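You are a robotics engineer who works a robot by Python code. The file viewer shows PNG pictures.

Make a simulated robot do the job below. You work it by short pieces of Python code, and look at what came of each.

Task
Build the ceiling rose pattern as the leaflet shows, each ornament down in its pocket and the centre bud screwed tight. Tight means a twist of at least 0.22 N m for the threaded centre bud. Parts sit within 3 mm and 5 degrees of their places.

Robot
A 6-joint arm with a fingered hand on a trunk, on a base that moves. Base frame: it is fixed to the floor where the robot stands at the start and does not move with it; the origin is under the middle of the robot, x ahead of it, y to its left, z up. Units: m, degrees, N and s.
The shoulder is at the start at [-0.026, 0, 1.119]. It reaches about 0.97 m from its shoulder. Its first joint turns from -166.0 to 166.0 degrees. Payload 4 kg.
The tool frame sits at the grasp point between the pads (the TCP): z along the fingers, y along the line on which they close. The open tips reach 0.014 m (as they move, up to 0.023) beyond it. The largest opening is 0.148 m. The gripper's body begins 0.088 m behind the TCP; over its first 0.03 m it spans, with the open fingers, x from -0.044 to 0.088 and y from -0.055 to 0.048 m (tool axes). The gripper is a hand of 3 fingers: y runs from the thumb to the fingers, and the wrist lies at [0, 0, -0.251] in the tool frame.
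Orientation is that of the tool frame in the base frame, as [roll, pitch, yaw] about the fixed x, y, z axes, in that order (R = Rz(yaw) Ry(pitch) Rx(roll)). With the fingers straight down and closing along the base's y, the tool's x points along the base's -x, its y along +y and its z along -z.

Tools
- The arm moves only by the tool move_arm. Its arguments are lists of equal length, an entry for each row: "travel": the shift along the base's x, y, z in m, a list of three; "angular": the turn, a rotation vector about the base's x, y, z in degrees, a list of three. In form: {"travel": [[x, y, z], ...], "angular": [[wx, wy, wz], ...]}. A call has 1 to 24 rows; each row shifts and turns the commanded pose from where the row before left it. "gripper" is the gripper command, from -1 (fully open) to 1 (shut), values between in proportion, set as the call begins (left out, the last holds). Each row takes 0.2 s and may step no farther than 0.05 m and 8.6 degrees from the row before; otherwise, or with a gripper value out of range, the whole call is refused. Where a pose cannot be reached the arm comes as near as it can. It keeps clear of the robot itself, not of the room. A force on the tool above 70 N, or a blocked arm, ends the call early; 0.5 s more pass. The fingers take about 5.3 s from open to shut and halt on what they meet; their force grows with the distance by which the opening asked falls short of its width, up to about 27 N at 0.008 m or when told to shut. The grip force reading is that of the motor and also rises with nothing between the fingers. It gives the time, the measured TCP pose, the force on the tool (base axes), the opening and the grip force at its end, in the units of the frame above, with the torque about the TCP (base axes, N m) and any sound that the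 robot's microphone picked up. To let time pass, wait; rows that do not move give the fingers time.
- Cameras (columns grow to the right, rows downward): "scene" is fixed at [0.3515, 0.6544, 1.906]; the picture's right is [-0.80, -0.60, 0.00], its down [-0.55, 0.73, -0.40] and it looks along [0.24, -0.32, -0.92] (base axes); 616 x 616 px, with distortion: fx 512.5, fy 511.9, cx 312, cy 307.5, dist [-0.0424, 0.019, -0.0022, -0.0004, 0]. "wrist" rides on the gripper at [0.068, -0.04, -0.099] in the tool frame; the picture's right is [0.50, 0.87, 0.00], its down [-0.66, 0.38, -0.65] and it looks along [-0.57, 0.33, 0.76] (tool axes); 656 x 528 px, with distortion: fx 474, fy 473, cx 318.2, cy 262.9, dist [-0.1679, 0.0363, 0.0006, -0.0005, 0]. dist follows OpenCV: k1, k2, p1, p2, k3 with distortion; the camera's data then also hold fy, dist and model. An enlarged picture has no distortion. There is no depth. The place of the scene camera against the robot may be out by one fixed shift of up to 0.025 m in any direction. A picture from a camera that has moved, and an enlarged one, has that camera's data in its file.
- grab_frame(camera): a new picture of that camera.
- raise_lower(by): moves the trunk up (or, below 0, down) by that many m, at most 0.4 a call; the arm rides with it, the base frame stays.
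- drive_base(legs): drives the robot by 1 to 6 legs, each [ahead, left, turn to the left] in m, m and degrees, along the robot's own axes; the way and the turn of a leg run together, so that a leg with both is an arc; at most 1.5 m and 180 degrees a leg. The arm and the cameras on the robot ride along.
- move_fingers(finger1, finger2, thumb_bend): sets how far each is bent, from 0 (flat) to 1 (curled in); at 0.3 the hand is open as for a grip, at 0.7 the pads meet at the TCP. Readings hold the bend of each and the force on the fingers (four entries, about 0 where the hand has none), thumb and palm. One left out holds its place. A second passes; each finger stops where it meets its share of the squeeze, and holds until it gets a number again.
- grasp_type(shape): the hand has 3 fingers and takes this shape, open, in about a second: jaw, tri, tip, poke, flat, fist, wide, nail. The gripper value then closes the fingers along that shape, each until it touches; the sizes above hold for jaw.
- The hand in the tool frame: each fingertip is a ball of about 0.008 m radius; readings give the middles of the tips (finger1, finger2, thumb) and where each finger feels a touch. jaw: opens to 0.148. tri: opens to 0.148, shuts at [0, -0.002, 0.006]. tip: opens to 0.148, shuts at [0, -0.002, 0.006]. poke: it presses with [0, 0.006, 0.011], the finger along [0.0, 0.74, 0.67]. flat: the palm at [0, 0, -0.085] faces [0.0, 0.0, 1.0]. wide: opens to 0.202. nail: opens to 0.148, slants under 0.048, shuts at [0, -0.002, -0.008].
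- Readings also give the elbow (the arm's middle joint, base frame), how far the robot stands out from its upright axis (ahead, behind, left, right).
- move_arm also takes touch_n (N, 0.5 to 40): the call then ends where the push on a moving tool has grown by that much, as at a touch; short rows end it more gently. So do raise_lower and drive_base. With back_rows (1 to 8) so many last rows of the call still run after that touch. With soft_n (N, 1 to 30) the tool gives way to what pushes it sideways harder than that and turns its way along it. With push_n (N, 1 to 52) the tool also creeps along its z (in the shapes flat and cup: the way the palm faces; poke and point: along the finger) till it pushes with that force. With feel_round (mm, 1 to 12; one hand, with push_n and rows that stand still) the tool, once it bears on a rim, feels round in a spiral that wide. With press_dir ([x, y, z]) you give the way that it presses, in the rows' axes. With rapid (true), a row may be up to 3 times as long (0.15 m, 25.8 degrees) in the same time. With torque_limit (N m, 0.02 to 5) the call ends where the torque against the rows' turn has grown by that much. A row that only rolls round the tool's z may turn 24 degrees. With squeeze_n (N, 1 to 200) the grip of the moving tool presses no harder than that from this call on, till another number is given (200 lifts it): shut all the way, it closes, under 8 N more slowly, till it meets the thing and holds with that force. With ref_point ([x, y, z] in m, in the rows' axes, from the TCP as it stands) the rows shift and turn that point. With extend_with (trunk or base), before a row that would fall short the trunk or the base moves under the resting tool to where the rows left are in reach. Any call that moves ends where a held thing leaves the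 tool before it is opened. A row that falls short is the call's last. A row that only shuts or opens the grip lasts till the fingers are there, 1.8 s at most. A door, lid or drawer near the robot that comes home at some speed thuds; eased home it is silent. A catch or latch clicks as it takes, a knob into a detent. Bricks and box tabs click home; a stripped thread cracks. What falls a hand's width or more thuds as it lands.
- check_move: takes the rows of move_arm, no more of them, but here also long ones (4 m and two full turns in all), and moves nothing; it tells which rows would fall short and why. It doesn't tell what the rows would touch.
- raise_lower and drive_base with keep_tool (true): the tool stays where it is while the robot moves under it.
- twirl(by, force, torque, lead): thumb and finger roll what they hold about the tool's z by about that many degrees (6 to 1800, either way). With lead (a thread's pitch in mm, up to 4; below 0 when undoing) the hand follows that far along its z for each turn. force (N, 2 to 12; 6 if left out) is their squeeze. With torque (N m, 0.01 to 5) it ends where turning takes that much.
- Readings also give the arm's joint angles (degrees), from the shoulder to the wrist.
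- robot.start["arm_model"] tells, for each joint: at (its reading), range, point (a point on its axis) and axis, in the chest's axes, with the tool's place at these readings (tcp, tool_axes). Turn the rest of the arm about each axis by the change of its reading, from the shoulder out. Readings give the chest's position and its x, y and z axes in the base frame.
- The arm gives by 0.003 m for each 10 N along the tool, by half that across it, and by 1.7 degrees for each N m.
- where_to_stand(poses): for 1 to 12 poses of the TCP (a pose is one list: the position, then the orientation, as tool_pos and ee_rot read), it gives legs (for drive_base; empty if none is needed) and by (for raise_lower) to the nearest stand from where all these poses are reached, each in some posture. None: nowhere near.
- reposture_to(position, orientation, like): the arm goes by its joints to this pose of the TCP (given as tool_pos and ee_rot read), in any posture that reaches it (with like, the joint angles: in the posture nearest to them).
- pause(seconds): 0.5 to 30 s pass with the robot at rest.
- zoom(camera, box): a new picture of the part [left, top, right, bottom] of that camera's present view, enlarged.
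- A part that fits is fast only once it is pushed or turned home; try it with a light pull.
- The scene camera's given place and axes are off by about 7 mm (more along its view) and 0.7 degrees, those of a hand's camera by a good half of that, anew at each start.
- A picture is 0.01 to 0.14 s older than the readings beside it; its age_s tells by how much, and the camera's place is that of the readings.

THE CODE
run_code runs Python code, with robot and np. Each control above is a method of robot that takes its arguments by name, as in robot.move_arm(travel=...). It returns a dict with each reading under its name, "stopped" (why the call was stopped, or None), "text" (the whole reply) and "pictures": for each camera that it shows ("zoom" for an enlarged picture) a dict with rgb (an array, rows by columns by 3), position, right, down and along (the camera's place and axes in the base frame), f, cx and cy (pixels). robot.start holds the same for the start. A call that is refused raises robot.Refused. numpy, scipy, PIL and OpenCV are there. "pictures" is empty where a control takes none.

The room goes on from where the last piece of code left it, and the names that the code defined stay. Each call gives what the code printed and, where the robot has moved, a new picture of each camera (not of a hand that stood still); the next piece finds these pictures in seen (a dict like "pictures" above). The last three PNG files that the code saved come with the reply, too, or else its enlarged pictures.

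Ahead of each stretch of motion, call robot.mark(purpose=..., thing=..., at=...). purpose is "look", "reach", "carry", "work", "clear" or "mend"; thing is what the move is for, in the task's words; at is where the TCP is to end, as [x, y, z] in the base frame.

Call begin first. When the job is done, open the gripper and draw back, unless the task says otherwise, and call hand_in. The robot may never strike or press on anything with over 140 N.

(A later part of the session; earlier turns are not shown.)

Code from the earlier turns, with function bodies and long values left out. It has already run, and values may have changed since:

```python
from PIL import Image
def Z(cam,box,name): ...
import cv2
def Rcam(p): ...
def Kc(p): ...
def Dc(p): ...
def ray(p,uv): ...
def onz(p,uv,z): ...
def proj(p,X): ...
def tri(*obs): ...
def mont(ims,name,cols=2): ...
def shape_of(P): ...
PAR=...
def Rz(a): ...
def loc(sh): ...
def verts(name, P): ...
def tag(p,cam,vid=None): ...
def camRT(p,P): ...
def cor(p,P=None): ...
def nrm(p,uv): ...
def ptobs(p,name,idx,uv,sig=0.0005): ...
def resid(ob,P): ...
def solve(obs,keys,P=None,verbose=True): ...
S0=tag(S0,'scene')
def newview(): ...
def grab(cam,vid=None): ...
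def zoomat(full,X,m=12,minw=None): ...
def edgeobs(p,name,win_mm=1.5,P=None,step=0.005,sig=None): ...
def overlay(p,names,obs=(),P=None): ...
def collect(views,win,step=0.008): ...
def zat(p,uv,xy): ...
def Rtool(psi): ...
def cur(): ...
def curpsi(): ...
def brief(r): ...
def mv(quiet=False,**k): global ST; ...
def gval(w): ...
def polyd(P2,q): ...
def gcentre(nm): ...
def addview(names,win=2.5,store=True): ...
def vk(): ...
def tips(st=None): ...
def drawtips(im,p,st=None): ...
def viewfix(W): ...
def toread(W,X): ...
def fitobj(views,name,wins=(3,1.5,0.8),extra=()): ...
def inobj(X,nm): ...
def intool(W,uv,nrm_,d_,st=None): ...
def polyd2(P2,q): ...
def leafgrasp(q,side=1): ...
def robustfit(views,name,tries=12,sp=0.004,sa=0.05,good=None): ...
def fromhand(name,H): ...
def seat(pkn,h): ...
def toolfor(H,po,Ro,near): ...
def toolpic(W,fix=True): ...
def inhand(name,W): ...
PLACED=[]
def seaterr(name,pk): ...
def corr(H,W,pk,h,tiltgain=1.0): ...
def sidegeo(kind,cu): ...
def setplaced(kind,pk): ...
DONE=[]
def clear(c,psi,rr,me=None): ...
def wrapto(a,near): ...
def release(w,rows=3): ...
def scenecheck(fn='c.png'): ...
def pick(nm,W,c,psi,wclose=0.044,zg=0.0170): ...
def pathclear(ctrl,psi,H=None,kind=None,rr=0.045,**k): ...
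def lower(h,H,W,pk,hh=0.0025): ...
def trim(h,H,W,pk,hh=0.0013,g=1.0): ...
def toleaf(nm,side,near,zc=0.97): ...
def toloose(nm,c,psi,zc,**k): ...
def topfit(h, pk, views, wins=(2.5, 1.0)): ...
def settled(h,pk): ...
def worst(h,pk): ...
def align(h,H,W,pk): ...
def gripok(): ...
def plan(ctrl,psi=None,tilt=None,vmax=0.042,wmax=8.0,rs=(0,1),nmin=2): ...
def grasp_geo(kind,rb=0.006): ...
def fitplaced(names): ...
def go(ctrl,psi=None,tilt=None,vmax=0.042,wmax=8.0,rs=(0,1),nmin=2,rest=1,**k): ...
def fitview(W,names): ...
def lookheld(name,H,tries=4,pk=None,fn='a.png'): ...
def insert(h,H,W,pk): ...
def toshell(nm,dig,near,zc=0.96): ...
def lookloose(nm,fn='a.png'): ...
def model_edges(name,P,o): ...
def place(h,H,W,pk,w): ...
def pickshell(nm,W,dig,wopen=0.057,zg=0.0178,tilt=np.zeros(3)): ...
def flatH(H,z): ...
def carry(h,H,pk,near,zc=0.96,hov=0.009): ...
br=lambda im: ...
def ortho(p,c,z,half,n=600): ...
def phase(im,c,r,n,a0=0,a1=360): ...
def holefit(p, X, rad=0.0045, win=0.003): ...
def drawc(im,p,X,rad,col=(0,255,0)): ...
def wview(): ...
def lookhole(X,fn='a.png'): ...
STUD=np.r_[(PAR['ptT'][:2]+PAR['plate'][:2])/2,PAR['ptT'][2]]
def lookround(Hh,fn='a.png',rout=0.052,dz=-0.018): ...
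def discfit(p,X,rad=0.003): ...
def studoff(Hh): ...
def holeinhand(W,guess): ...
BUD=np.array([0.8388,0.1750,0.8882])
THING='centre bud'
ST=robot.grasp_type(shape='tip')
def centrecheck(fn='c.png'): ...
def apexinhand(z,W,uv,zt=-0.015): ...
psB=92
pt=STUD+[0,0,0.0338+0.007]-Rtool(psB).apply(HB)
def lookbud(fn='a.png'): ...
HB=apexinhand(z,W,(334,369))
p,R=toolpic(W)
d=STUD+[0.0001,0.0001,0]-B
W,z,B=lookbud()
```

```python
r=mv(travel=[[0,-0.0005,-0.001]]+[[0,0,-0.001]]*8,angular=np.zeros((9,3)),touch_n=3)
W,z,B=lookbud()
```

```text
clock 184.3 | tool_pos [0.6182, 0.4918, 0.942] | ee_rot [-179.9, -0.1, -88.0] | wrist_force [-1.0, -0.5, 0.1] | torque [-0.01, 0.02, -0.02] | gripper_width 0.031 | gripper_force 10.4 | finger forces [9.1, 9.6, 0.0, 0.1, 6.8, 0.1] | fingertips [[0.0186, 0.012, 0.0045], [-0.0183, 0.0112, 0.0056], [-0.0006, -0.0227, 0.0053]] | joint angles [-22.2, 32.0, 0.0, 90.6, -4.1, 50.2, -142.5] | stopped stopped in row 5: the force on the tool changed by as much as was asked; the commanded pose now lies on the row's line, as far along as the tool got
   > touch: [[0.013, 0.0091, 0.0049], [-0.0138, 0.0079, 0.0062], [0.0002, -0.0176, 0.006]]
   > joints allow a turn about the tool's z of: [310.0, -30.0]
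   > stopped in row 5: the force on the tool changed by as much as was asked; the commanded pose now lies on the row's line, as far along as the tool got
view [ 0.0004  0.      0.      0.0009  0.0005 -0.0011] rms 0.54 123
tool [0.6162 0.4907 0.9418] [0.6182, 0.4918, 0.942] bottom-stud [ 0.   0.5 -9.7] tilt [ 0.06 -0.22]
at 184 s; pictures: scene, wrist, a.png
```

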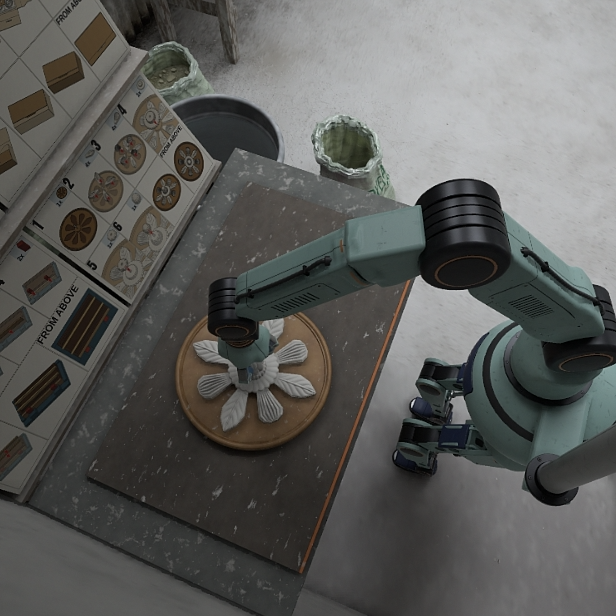

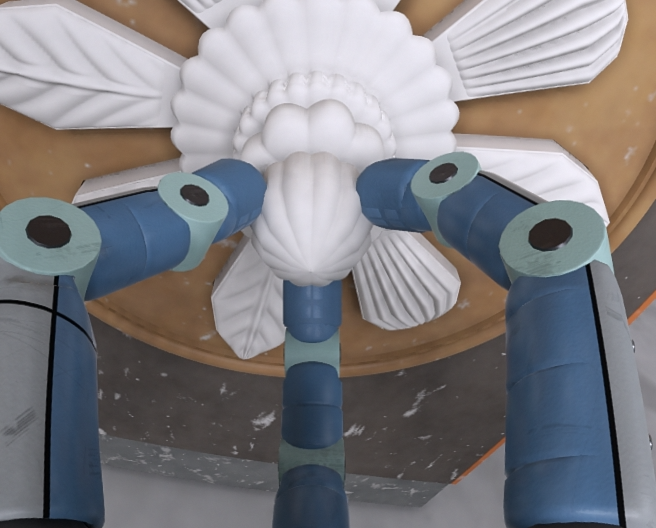

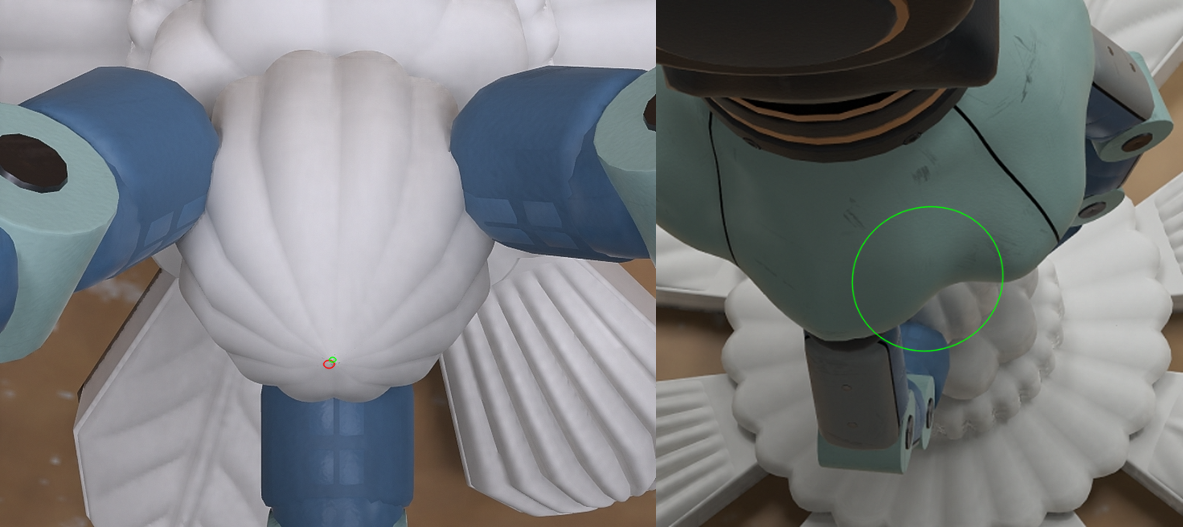

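```python
robot.mark(purpose='work',thing=THING,at=[*STUD[:2].round(4),0.9375])
ax=cur()[1].apply([0,0,1])
T=[[0.0006,0,-0.0005]]+[[0,0,0]]*14;A=[[0,0,-6]]+[[0,0,-21]]*14
r=mv(travel=T,angular=A,push_n=3,torque_limit=0.16)
W,z,B=lookbud()
```

```text
clock 187.9 | tool_pos [0.6186, 0.4917, 0.9405] | ee_rot [179.9, 0.1, -28.1] | wrist_force [-1.6, -2.2, 0.6] | torque [-0.02, 0.03, 0.02] | gripper_width 0.031 | gripper_force 10.0 | finger forces [9.6, 9.5, 0.0, 0.0, 5.2, 0.1] | fingertips [[0.0186, 0.012, 0.0045], [-0.0179, 0.0112, 0.006], [0.0001, -0.0209, 0.0055]] | joint angles [-22.1, 32.2, 0.0, 90.3, -3.8, 50.3, 157.4] | stopped None
   > touch: [[0.0139, 0.0094, 0.0051], [-0.0128, 0.0091, 0.0059], [0.0007, -0.0162, 0.005]]
   > joints allow a turn about the tool's z of: [10.0, -330.0]
view [ 0.0012 -0.0005 -0.0006  0.0012  0.0016 -0.0026] rms 0.61 144
tool [0.6174 0.4902 0.9404] [0.6186, 0.4917, 0.9405] bottom-stud [  0.    0.9 -11.1] tilt [-0.06  0.03]
at 188 s; pictures: scene, wrist, a.png
```

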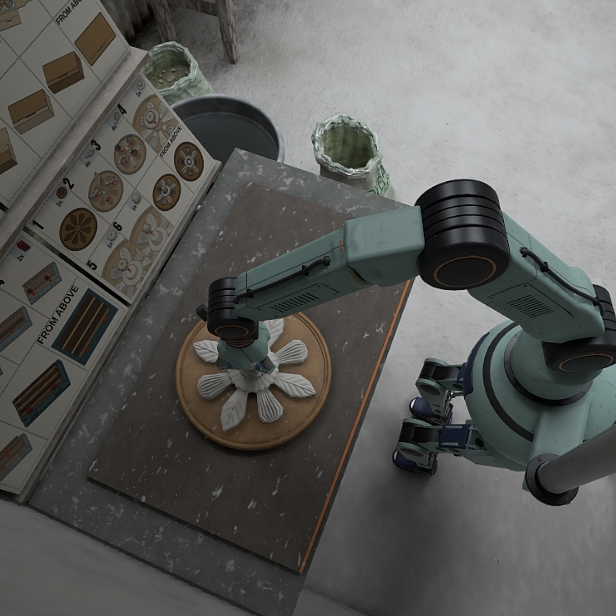

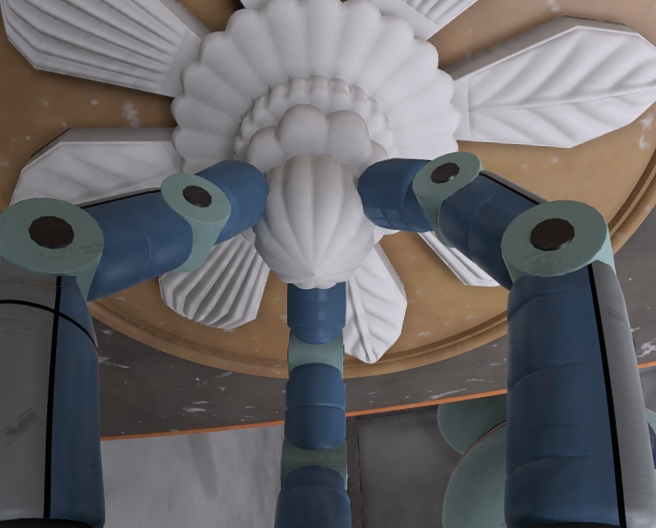

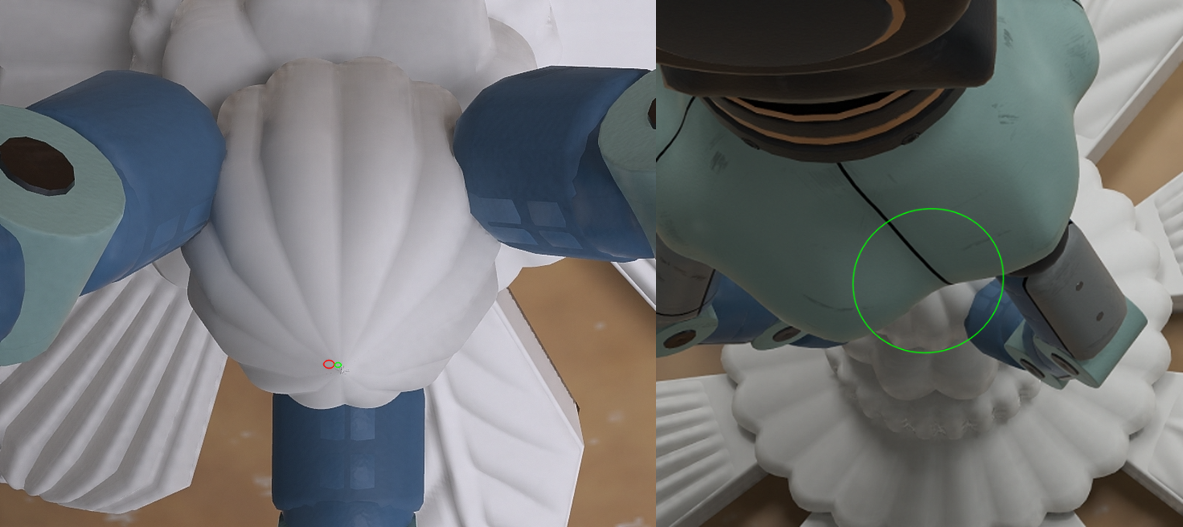

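```python
ST=robot.twirl(by=720,force=8,torque=0.15,lead=1.25);print(ST['text'])
W,z,B=lookbud()
```

```text
clock: 234.8
tool_pos: [0.6181, 0.4902, 0.9363]
ee_rot: [179.5, 0.1, 151.4]
wrist_force: [-0.2, -0.2, -0.9]
mean force: [0.14, -0.14, 0.21]
torque: [0.0, -0.01, 0.03]
gripper_width: 0.0419
gripper_force: 0.0
shape: tip
bend: [0.58, 0.58, 0.59]
finger forces: [0.0, 0.0, 0.0, 0.1, 0.0, 0.0]
fingertips: [[0.0255, 0.0151, 0.0066], [-0.026, 0.0149, 0.0058], [0.0003, -0.0304, 0.0063]]
joint angles: [-21.9, 32.1, 0.0, 91.4, -3.8, 48.7, -22.3]
elbow: [0.3949, 0.3104, 1.3817]
trunk travel left (down, up): [-0.269, 0.047]
robot x, y, heading: [0.1942, 0.1703, 15.3]
stands out: [0.559, 0.282, 0.349, 0.26]
chest position: [0.1418, 0.1534, 1.1235]
chest axes: [[0.9568, 0.256, -0.138], [-0.2585, 0.966, 0.0], [0.1333, 0.0357, 0.9904]]
stops so far: 1
fingers rolled: 720.0
strokes: 6
view [ 0.0008 -0.0002 -0.0005  0.0011 -0.0001 -0.0011] rms 0.56 136
tool [0.6176 0.4917 0.9361] [0.6181, 0.4902, 0.9363] bottom-stud [  0.1  -0.4 -15.4] tilt [0.25 0.39]
at 235 s; pictures: scene, wrist, a.png
```

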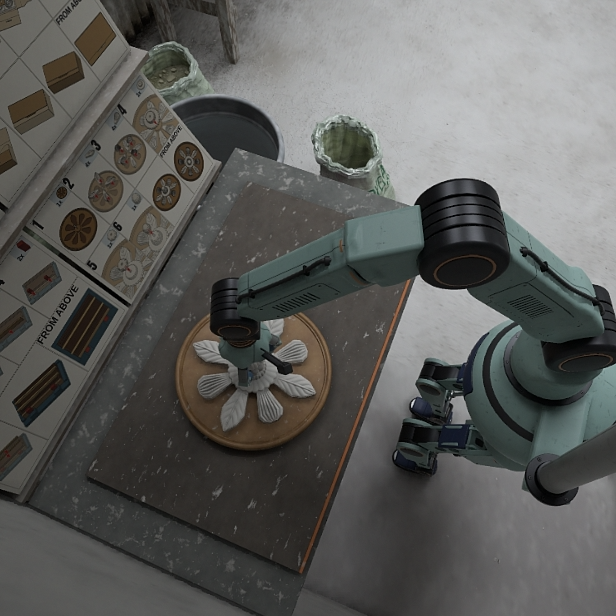

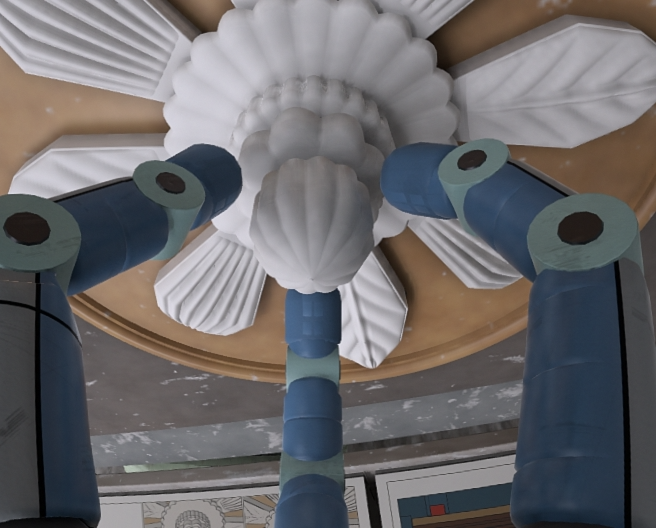

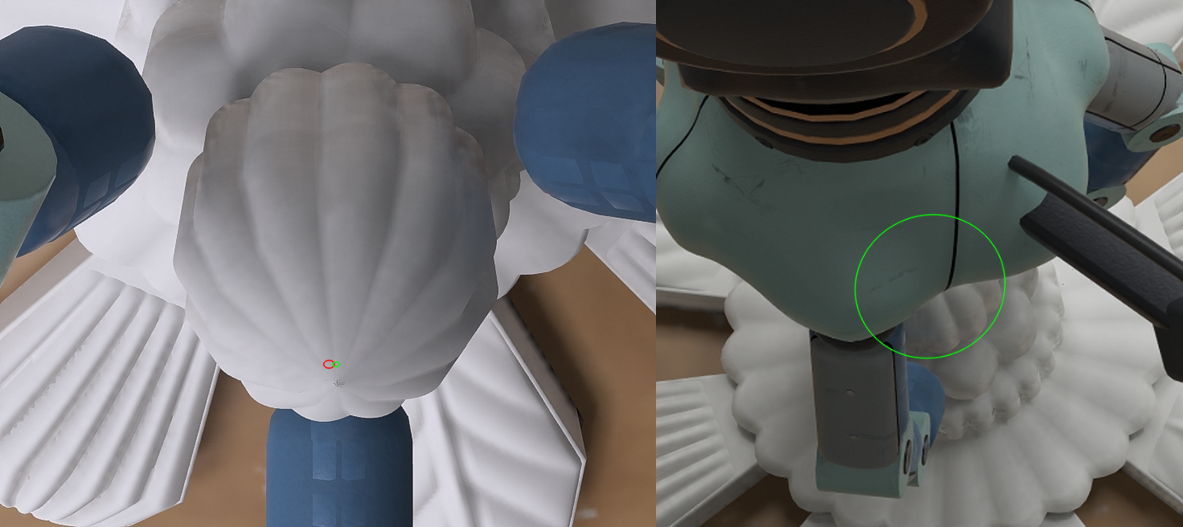

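```python
print('apex z',zat(z,(339,382.5),STUD[:2]),'seated would be',0.9185+0.0338)
r=mv(travel=[[0,0,0.0005],[0,0,0],[0,0,0],[0,0,0]],angular=np.zeros((4,3)),gripper=gval(0.021),squeeze_n=12);assert gripok()
n=16;r=mv(travel=[[0,0,-0.00125*11.5/360]]*n,angular=[[0,0,-11.5]]*n,torque_limit=0.1)
W,z,B=lookbud()
```

```text
apex z [0.6175 0.4911 0.9537] seated would be 0.9522999999999999
clock 236.6 | tool_pos [0.6181, 0.4902, 0.9368] | ee_rot [179.5, 0.2, 151.4] | wrist_force [1.8, 1.1, 0.1] | torque [0.0, -0.05, 0.05] | gripper_width 0.0304 | gripper_force 12.2 | finger forces [10.2, 10.6, 0.0, 0.0, 8.2, 0.0] | fingertips [[0.0189, 0.0112, 0.0046], [-0.0178, 0.0111, 0.0063], [0.0003, -0.0222, 0.0051]] | joint angles [-21.9, 32.0, 0.0, 91.5, -3.8, 48.6, -22.3] | stopped None
   > mean force: [2.36, 1.47, -0.17]
   > touch: [[0.0134, 0.0092, 0.005], [-0.0138, 0.0083, 0.0045], [0.0017, -0.0154, 0.0048]]
   > joints allow a turn about the tool's z of: [190.0, -150.0]
clock 240.3 | tool_pos [0.6182, 0.4901, 0.9361] | ee_rot [179.5, 0.1, -32.8] | wrist_force [0.4, 0.5, 0.1] | torque [0.03, -0.02, 0.04] | gripper_width 0.0308 | gripper_force 8.4 | finger forces [7.7, 7.3, 0.0, 0.0, 7.0, 0.1] | fingertips [[0.0189, 0.0112, 0.0046], [-0.0192, 0.011, 0.0062], [0.0003, -0.0222, 0.0051]] | joint angles [-22.1, 32.5, 0.0, 90.5, -4.0, 50.2, 162.3] | stopped None
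   > touch: [[0.0142, 0.0089, 0.005], [-0.0134, 0.0068, 0.0061], [0.0006, -0.017, 0.0052]]
   > joints allow a turn about the tool's z of: [10.0, -330.0]
view [ 0.001   0.0003 -0.0007  0.0017  0.0007 -0.0017] rms 0.66 130
tool [0.617  0.4892 0.9363] [0.6182, 0.4901, 0.9361] bottom-stud [ -0.4  -0.3 -15.2] tilt [-0.25 -0.42]
at 240 s; pictures: scene, wrist, a.png
```

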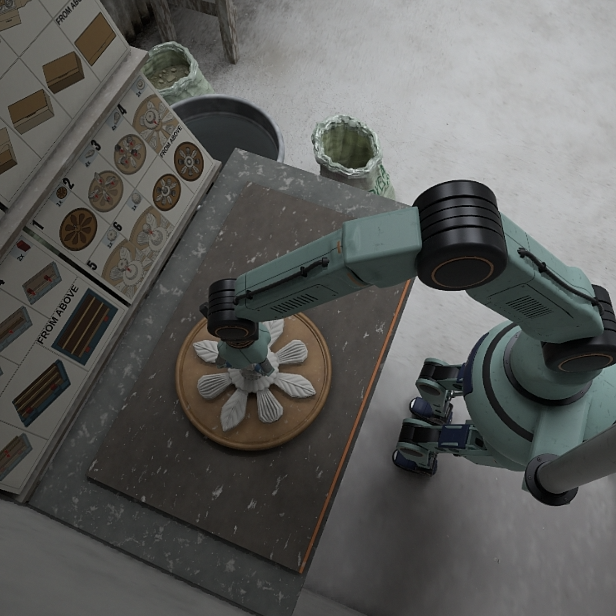

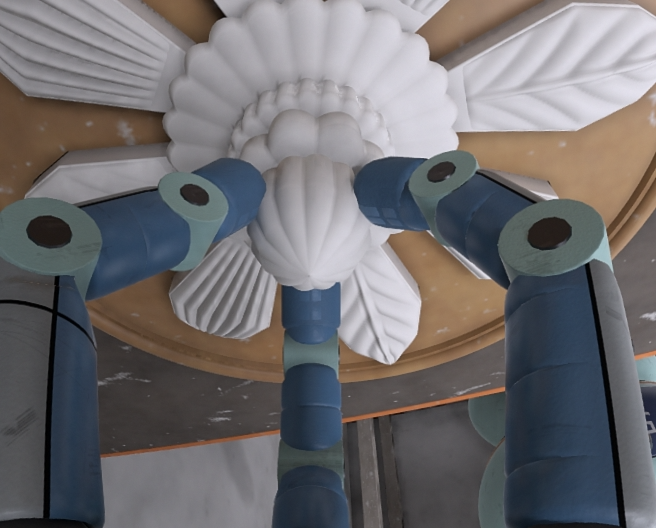

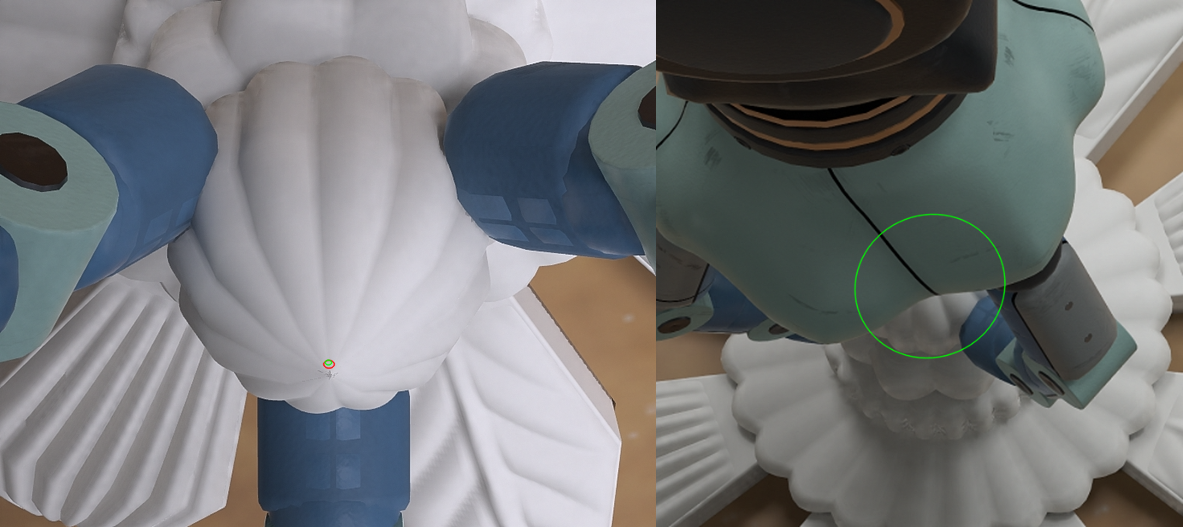

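```python
print('apex z',zat(z,(330,373),STUD[:2]))
def rewind(deg):
    r=mv(travel=[[0,0,0]],angular=[[0,0,0]],gripper=gval(0.042),quiet=True);assert max(r['finger forces'])<0.6,r['finger forces']
    n=int(np.ceil(deg/22));r=mv(travel=[[0,0,0]]*n,angular=[[0,0,deg/n]]*n,quiet=True)
    r=mv(travel=[[0,0,0]]*4,angular=np.zeros((4,3)),gripper=gval(0.021),squeeze_n=14);assert gripok()
rewind(308)
n=24;r=mv(travel=[[0,0,-0.00125*12.5/360]]*n,angular=[[0,0,-12.5]]*n,torque_limit=0.09)
W,z,B=lookbud()
```

```text
apex z [0.6175 0.4906 0.9529]
clock 246.2 | tool_pos [0.6172, 0.4902, 0.9356] | ee_rot [179.2, -0.1, -84.9] | wrist_force [-1.3, -0.3, 0.2] | torque [0.02, 0.01, 0.0] | gripper_width 0.0313 | gripper_force 14.0 | finger forces [12.1, 12.1, 0.0, 0.0, 11.5, 0.1] | fingertips [[0.0183, 0.011, 0.0047], [-0.0184, 0.0095, 0.0055], [0.0, -0.0214, 0.0052]] | joint angles [-21.9, 32.7, 0.0, 90.3, -3.5, 50.3, -146.2] | stopped None
   > mean force: [0.05, -0.21, 0.44]
   > touch: [[0.0141, 0.0075, 0.005], [-0.0146, 0.0081, 0.0051], [0.0, -0.0174, 0.0056]]
   > joints allow a turn about the tool's z of: [310.0, -20.0]
clock 251.4 | tool_pos [0.6186, 0.4893, 0.9353] | ee_rot [179.6, -0.3, -0.9] | wrist_force [0.2, -1.6, -0.3] | torque [0.01, 0.0, 0.05] | gripper_width 0.0298 | gripper_force 14.3 | finger forces [12.5, 13.5, 0.1, 0.1, 11.5, 0.0] | fingertips [[0.0175, 0.0115, 0.005], [-0.0189, 0.0102, 0.0054], [0.0, -0.0214, 0.0052]] | joint angles [-22.1, 32.5, 0.0, 90.8, -4.6, 49.6, 130.9] | stopped stopped in row 24: the torque grew by the amount asked; the commanded pose is now the measured one
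   > touch: [[0.0132, 0.0086, 0.0048], [-0.014, 0.0067, 0.0047], [0.0001, -0.0169, 0.0047]]
   > joints allow a turn about the tool's z of: [40.0, -300.0]
   > stopped in row 24: the torque grew by the amount asked; the commanded pose is now the measured one
view [-0.0004 -0.0004 -0.0001  0.0009  0.0009 -0.0013] rms 0.6 140
tool [0.6186 0.4886 0.9348] [0.6186, 0.4893, 0.9353] bottom-stud [  0.6  -1.  -16.8] tilt [ 0.2  -0.48]
at 251 s; pictures: scene, wrist, a.png
```

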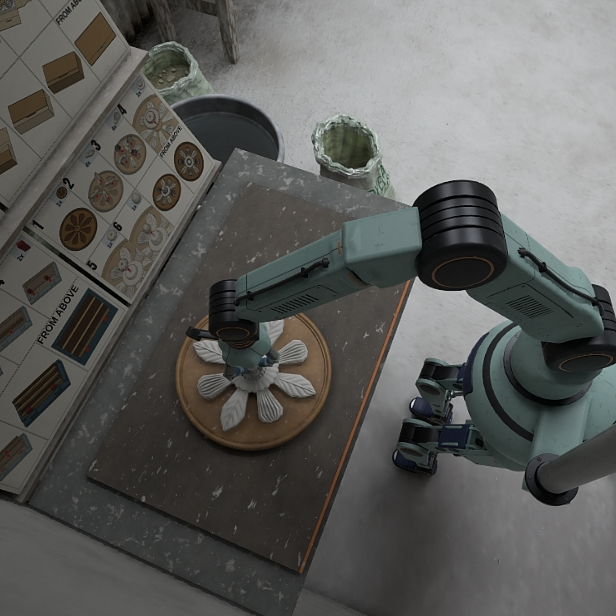

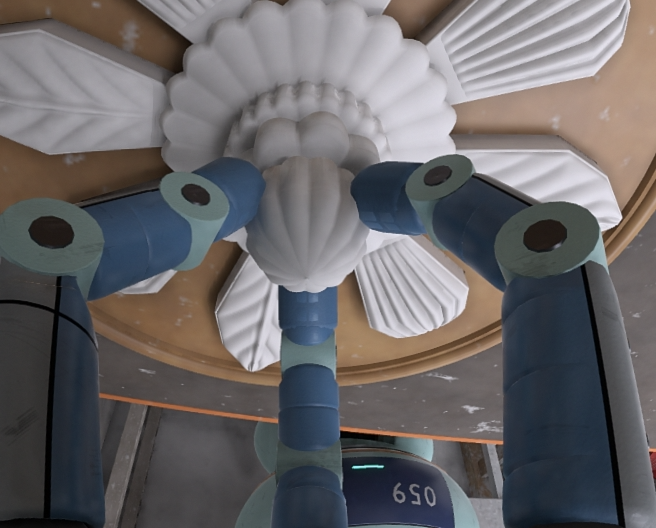

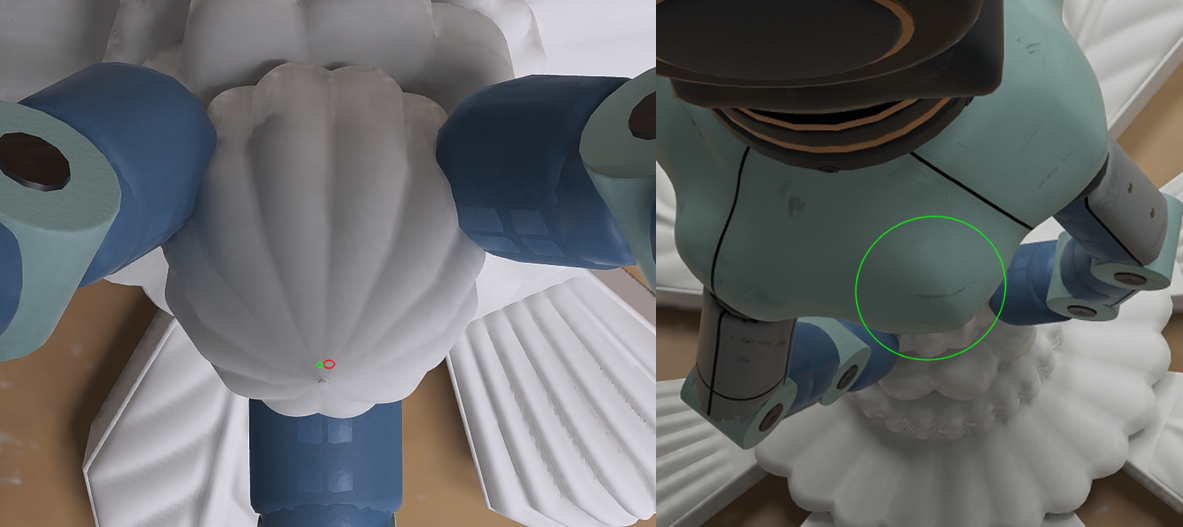

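```python
print('apex z',zat(z,(322,381),STUD[:2]))
n=22;r=mv(travel=[[0,-0.0004,0]]+[[0,0,0]]*(n-1),angular=[[0,0,-1.6]]*n,torque_limit=0.22)
W,z,B=lookbud()
```

```text
apex z [0.6176 0.4905 0.9521]
clock 254.4 | tool_pos [0.6177, 0.4898, 0.9364] | ee_rot [179.7, 0.0, -11.5] | wrist_force [-0.2, 0.1, 1.1] | torque [0.06, 0.02, 0.22] | gripper_width 0.0295 | gripper_force 14.0 | finger forces [13.9, 11.9, 0.1, 0.0, 12.8, 0.0] | fingertips [[0.0187, 0.009, 0.0042], [-0.0181, 0.0108, 0.0051], [0.0003, -0.0233, 0.0062]] | joint angles [-22.0, 32.4, 0.0, 91.0, -4.1, 49.5, 141.0] | stopped stopped in row 8: the torque grew by the amount asked; the commanded pose is now the measured one
   > touch: [[0.0134, 0.007, 0.0053], [-0.0131, 0.0082, 0.0047], [0.0002, -0.018, 0.0058]]
   > joints allow a turn about the tool's z of: [30.0, -310.0]
   > stopped in row 8: the torque grew by the amount asked; the commanded pose is now the measured one
view [ 0.0008 -0.0009  0.0007  0.0011  0.0015 -0.0022] rms 0.57 152
tool [0.6175 0.4881 0.9347] [0.6177, 0.4898, 0.9364] bottom-stud [ -0.3  -1.3 -16.8] tilt [ 0.05 -0.23]
at 254 s; pictures: scene, wrist, a.png
```

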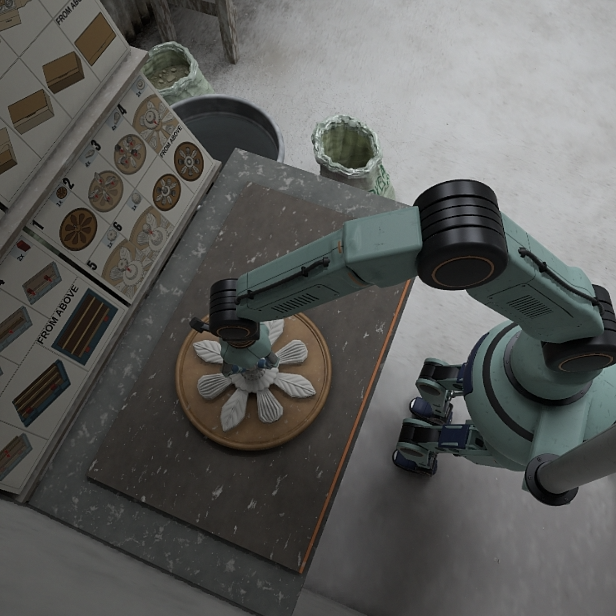

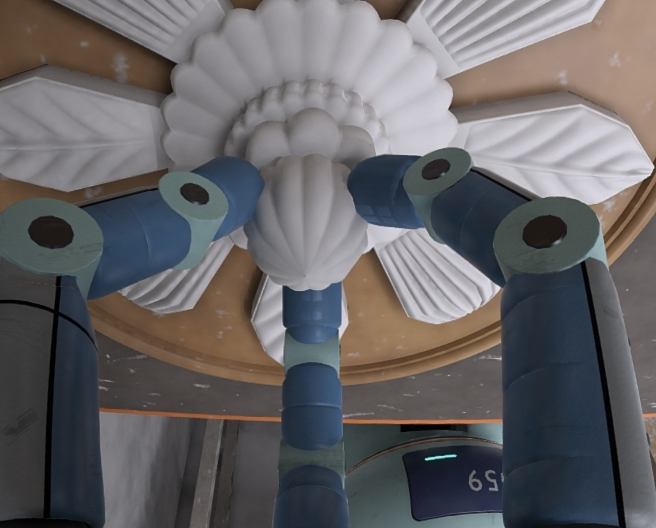

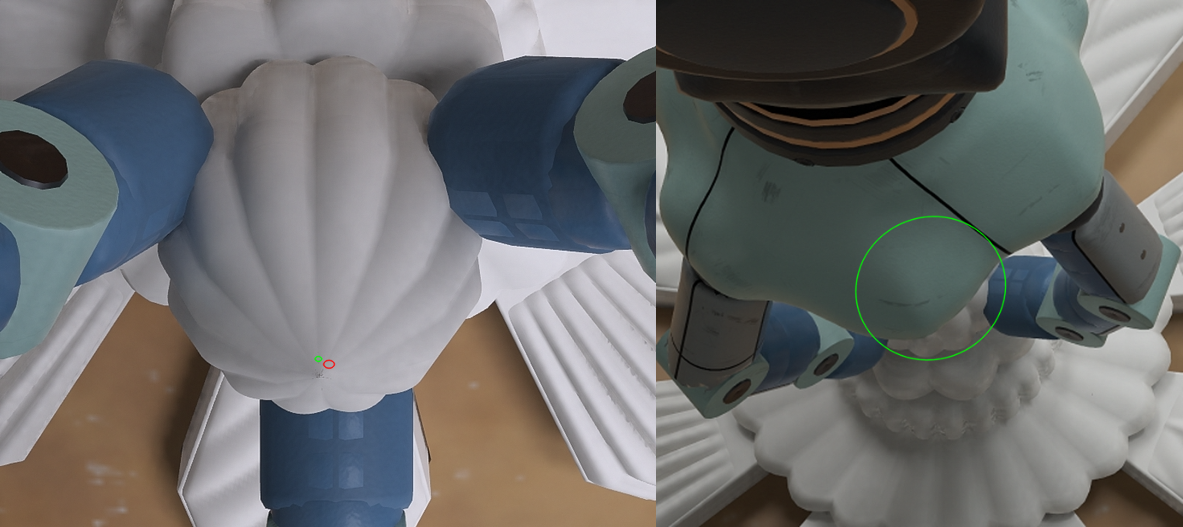

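```python
r=mv(travel=[[0,0,0]]*7,angular=[[0,0,-1.0]]*5+[[0,0,0]]*2,torque_limit=0.12)
W,z,B=lookbud()
```

```text
clock 256.7 | tool_pos [0.6181, 0.4901, 0.9362] | ee_rot [179.8, 0.0, -16.4] | wrist_force [-2.8, -2.3, 2.9] | torque [-0.01, 0.0, 0.32] | gripper_width 0.03 | gripper_force 14.1 | finger forces [13.5, 13.2, 0.1, 0.0, 11.7, 0.0] | fingertips [[0.0179, 0.0098, 0.0046], [-0.0181, 0.0108, 0.0051], [-0.0003, -0.022, 0.0047]] | joint angles [-21.9, 32.6, 0.0, 90.8, -4.0, 49.5, 145.8] | stopped None
   > mean force: [-2.12, -1.33, 2.29]
   > touch: [[0.0139, 0.0073, 0.0052], [-0.0141, 0.0078, 0.0054], [0.0005, -0.0169, 0.0055]]
   > joints allow a turn about the tool's z of: [20.0, -320.0]
view [-0.      0.0001 -0.0005  0.0003  0.0007  0.0005] rms 0.7 141
tool [0.6176 0.4884 0.9345] [0.6181, 0.4901, 0.9362] bottom-stud [ -0.1  -1.  -17. ] tilt [ 0.03 -0.09]
at 257 s; pictures: scene, wrist, a.png
```

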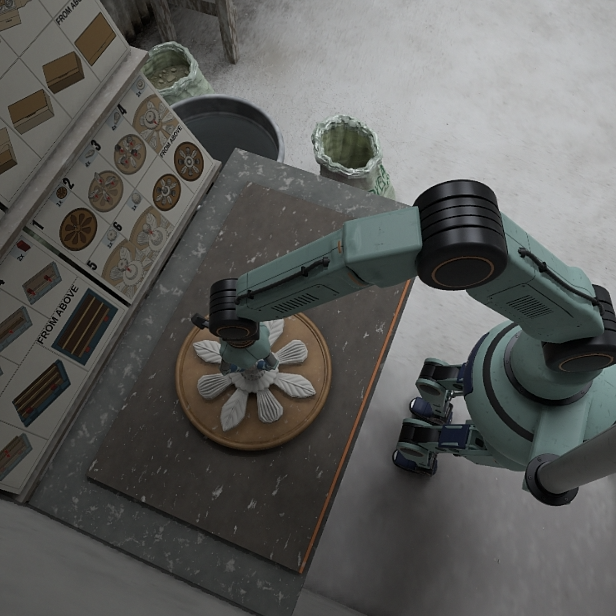

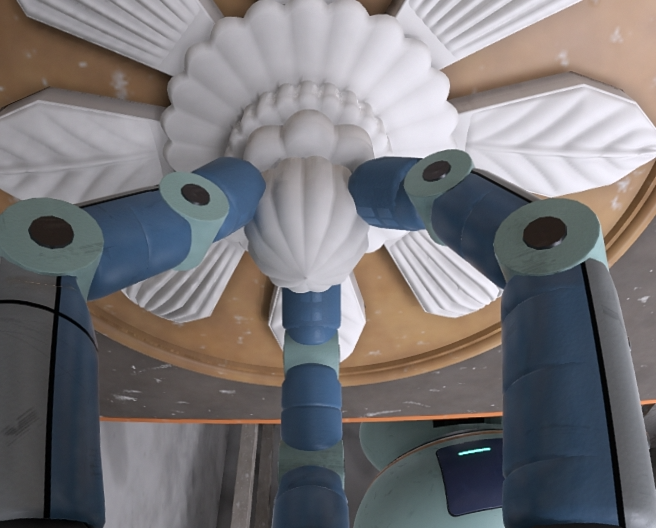

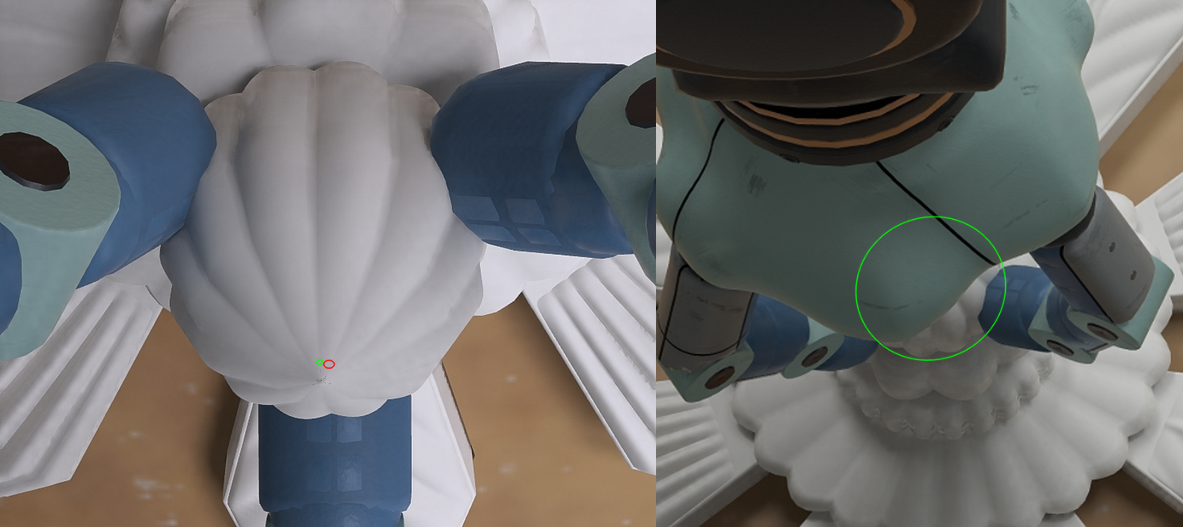

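```python
end=[0.58,0.28,1.07]
robot.mark(purpose='clear',thing=THING,at=end)
r=mv(travel=[[0,0,0]],angular=[[0,0,0]],gripper=gval(0.05));assert max(r['finger forces'])<0.6
Wf,zf,B=lookbud('b.png')
p,R=cur();r=go([[p[0],p[1],1.08],end],gripper=-1,nmin=16,rest=0)
z=tag(robot.zoom(camera='scene',box=[170,290,338,458])['pictures']['zoom'],'scene');mont([br(z['rgb']*0.75),overlay(z,DONE)],'a.png')
centrecheck()
for nm in DONE:
    zz=zoomat(S0,verts(nm,PAR),m=8);es=[o for p_ in (zz,Wf) for o in [edgeobs(p_,nm,1.0,step=0.003)] if o]
    print(nm,*seaterr(nm,nm[2:])[:2],[(len(o['xy']),round(float(np.median(np.abs(resid(o,PAR))))*0.27,2)) for o in es])
```

```text
clock 257.8 | tool_pos [0.6184, 0.4906, 0.9351] | ee_rot [179.9, 0.0, -16.8] | wrist_force [-0.1, 0.5, -0.5] | torque [0.01, -0.01, 0.01] | gripper_width 0.0518 | gripper_force 0.1 | finger forces [0.0, 0.1, 0.0, 0.1, 0.0, 0.0] | fingertips [[0.0285, 0.0159, 0.0049], [-0.0288, 0.0171, 0.0054], [-0.0001, -0.0334, 0.0064]] | joint angles [-21.9, 32.6, 0.0, 90.8, -4.0, 49.5, 146.2] | stopped None
   > mean force: [-1.07, -0.81, 1.08]
   > joints allow a turn about the tool's z of: [20.0, -320.0]
view [ 0.0001  0.0002 -0.0003  0.0014  0.0003 -0.0009] rms 0.66 138
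tool [0.6183 0.4887 0.9343] [0.6184, 0.4906, 0.9351] bottom-stud [  0.6  -0.6 -17.2] tilt [ 0.   -0.09]
clock 261.1 | tool_pos [0.5805, 0.2805, 1.0703] | ee_rot [179.9, 0.0, -16.8] | wrist_force [1.2, 0.6, -0.6] | torque [0.01, -0.02, 0.01] | gripper_width 0.1467 | gripper_force 0.1 | finger forces [0.0, 0.0, 0.0, 0.1, 0.0, 0.1] | fingertips [[0.0702, 0.0403, 0.0059], [-0.0711, 0.0415, 0.0064], [0.0007, -0.0823, 0.006]] | joint angles [-1.3, 4.2, 0.0, 110.8, -0.3, 57.1, 123.3] | stopped None
   > joints allow a turn about the tool's z of: [50.0, -290.0]
R [(np.float64(-0.6), np.float64(6.0)), (np.float64(-0.6), np.float64(9.2))]
L_PLc [-0.44  0.32 -4.7 ] [ 0.    0.   -0.08] [(33, 0.06), (1, 1.2)]
L_PLd [-0.04 -0.04 -4.7 ] [-0.    0.    0.16] [(33, 0.06), (22, 0.13)]
L_PLa [ 0.64 -0.47 -4.7 ] [ 0.   -0.    0.12] [(43, 0.04), (13, 0.14)]
L_PLb [-0.   -0.51 -4.7 ] [-0.    0.    0.12] [(43, 0.04)]
S_PSb [-0.04 -0.6  -4.7 ] [ 0.    0.   -0.17] [(23, 0.04), (19, 0.05)]
S_PSa [ 0.31 -0.27 -4.7 ] [-0.    0.   -0.86] [(32, 0.03), (28, 0.06)]
S_PSd [-0.41  0.52 -4.7 ] [-0.    0.    0.07] [(36, 0.08), (28, 0.08)]
S_PSc [ 0.05  0.53 -4.68] [-0.   -0.01  0.27] [(33, 0.07), (21, 0.02)]
at 261 s; pictures: scene, wrist, b.png, a.png, c.png
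```

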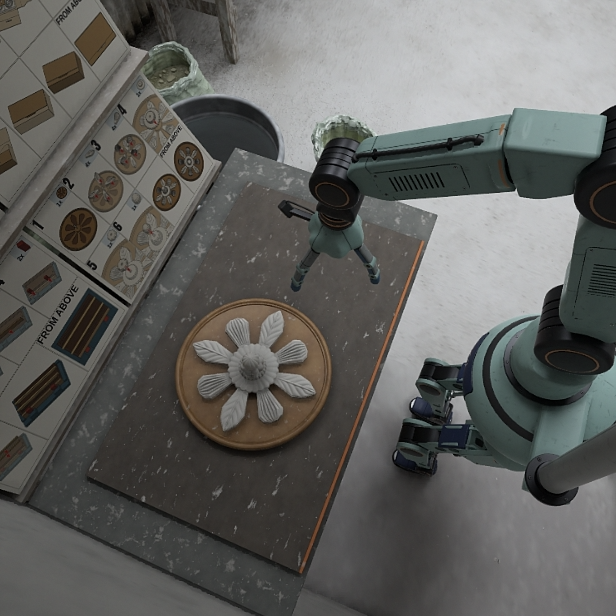

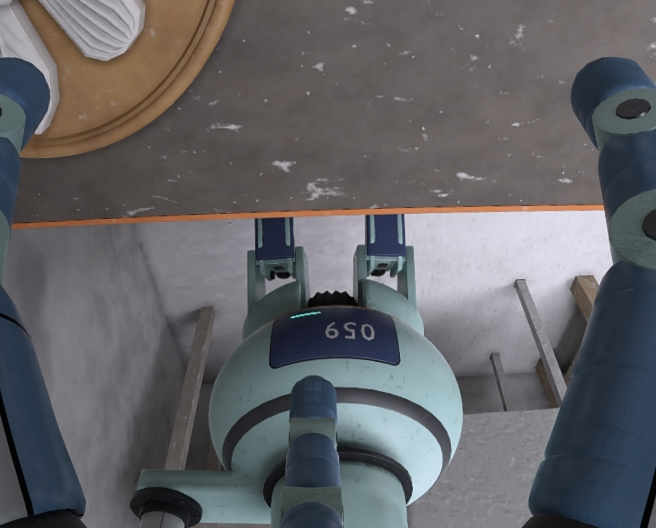

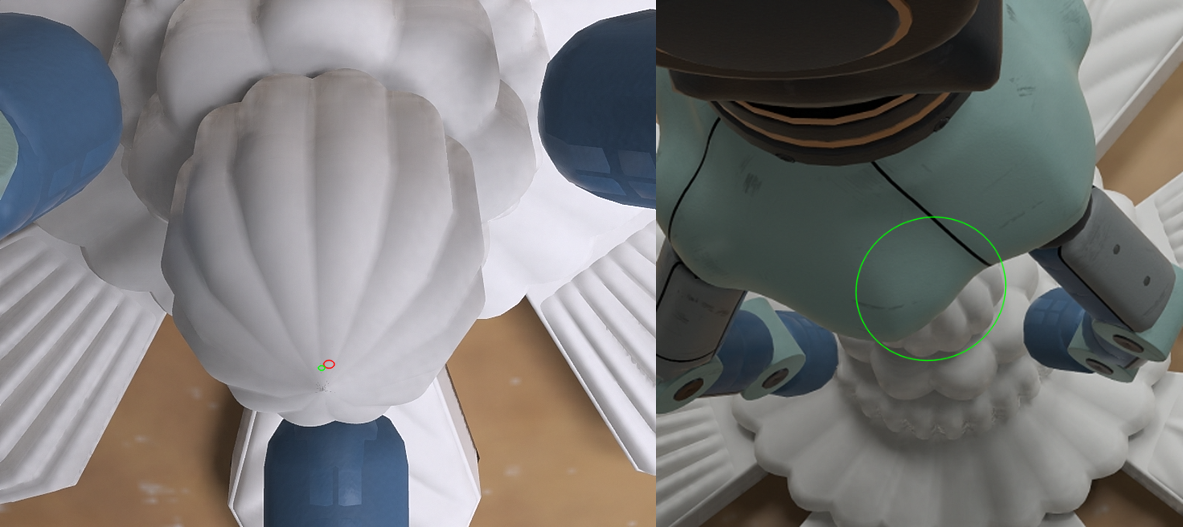

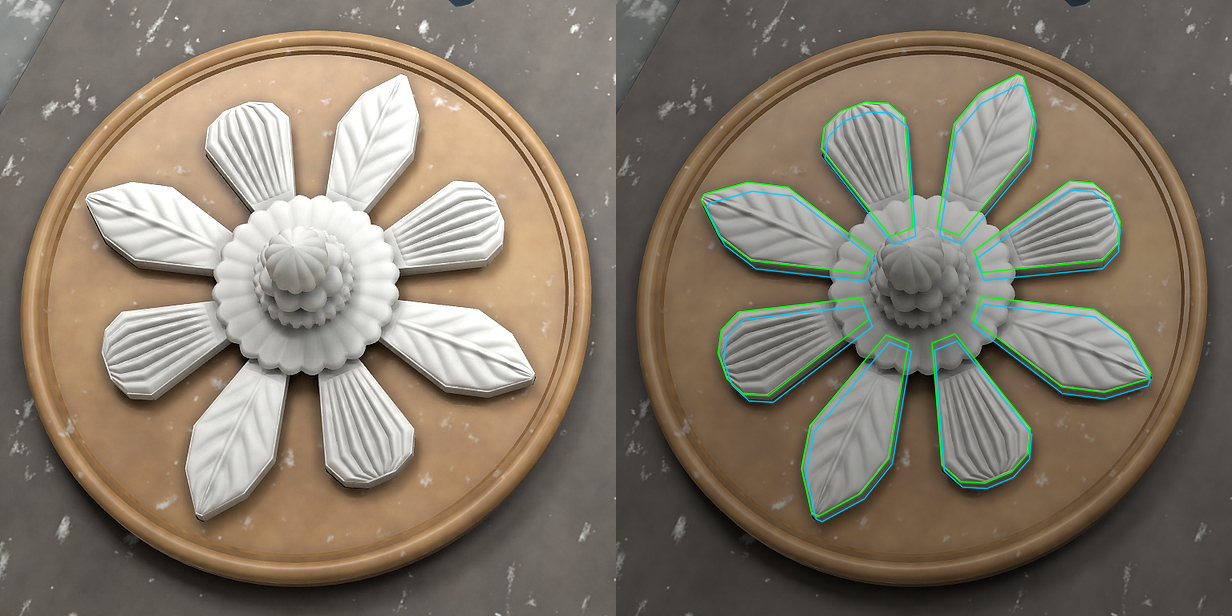

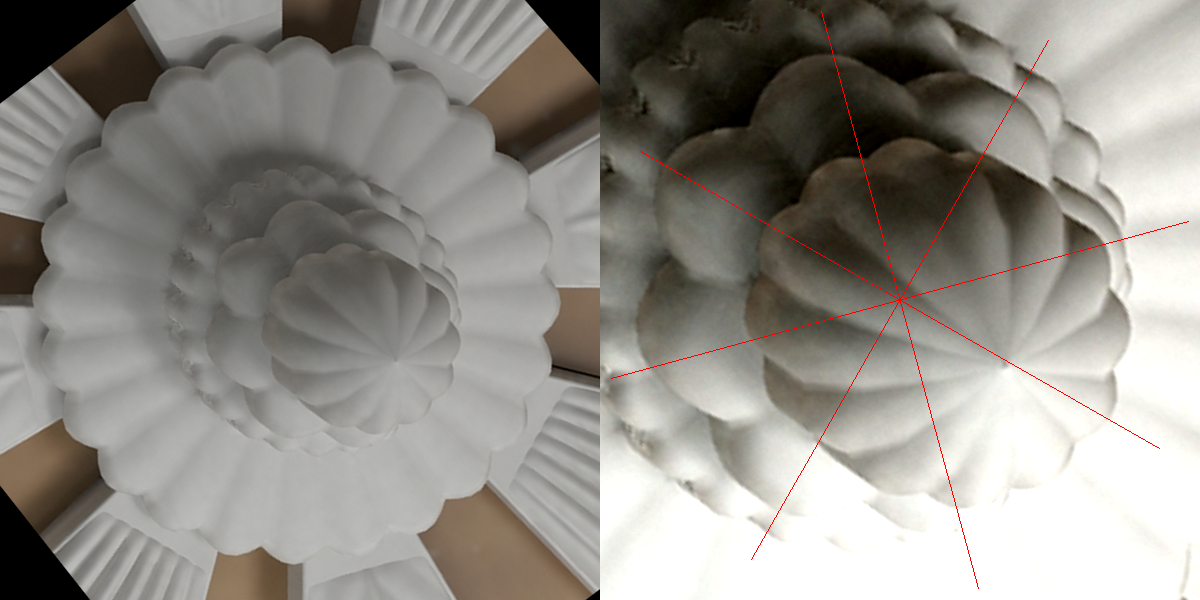

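Request:
hand_in()

```text
Handed in.
```

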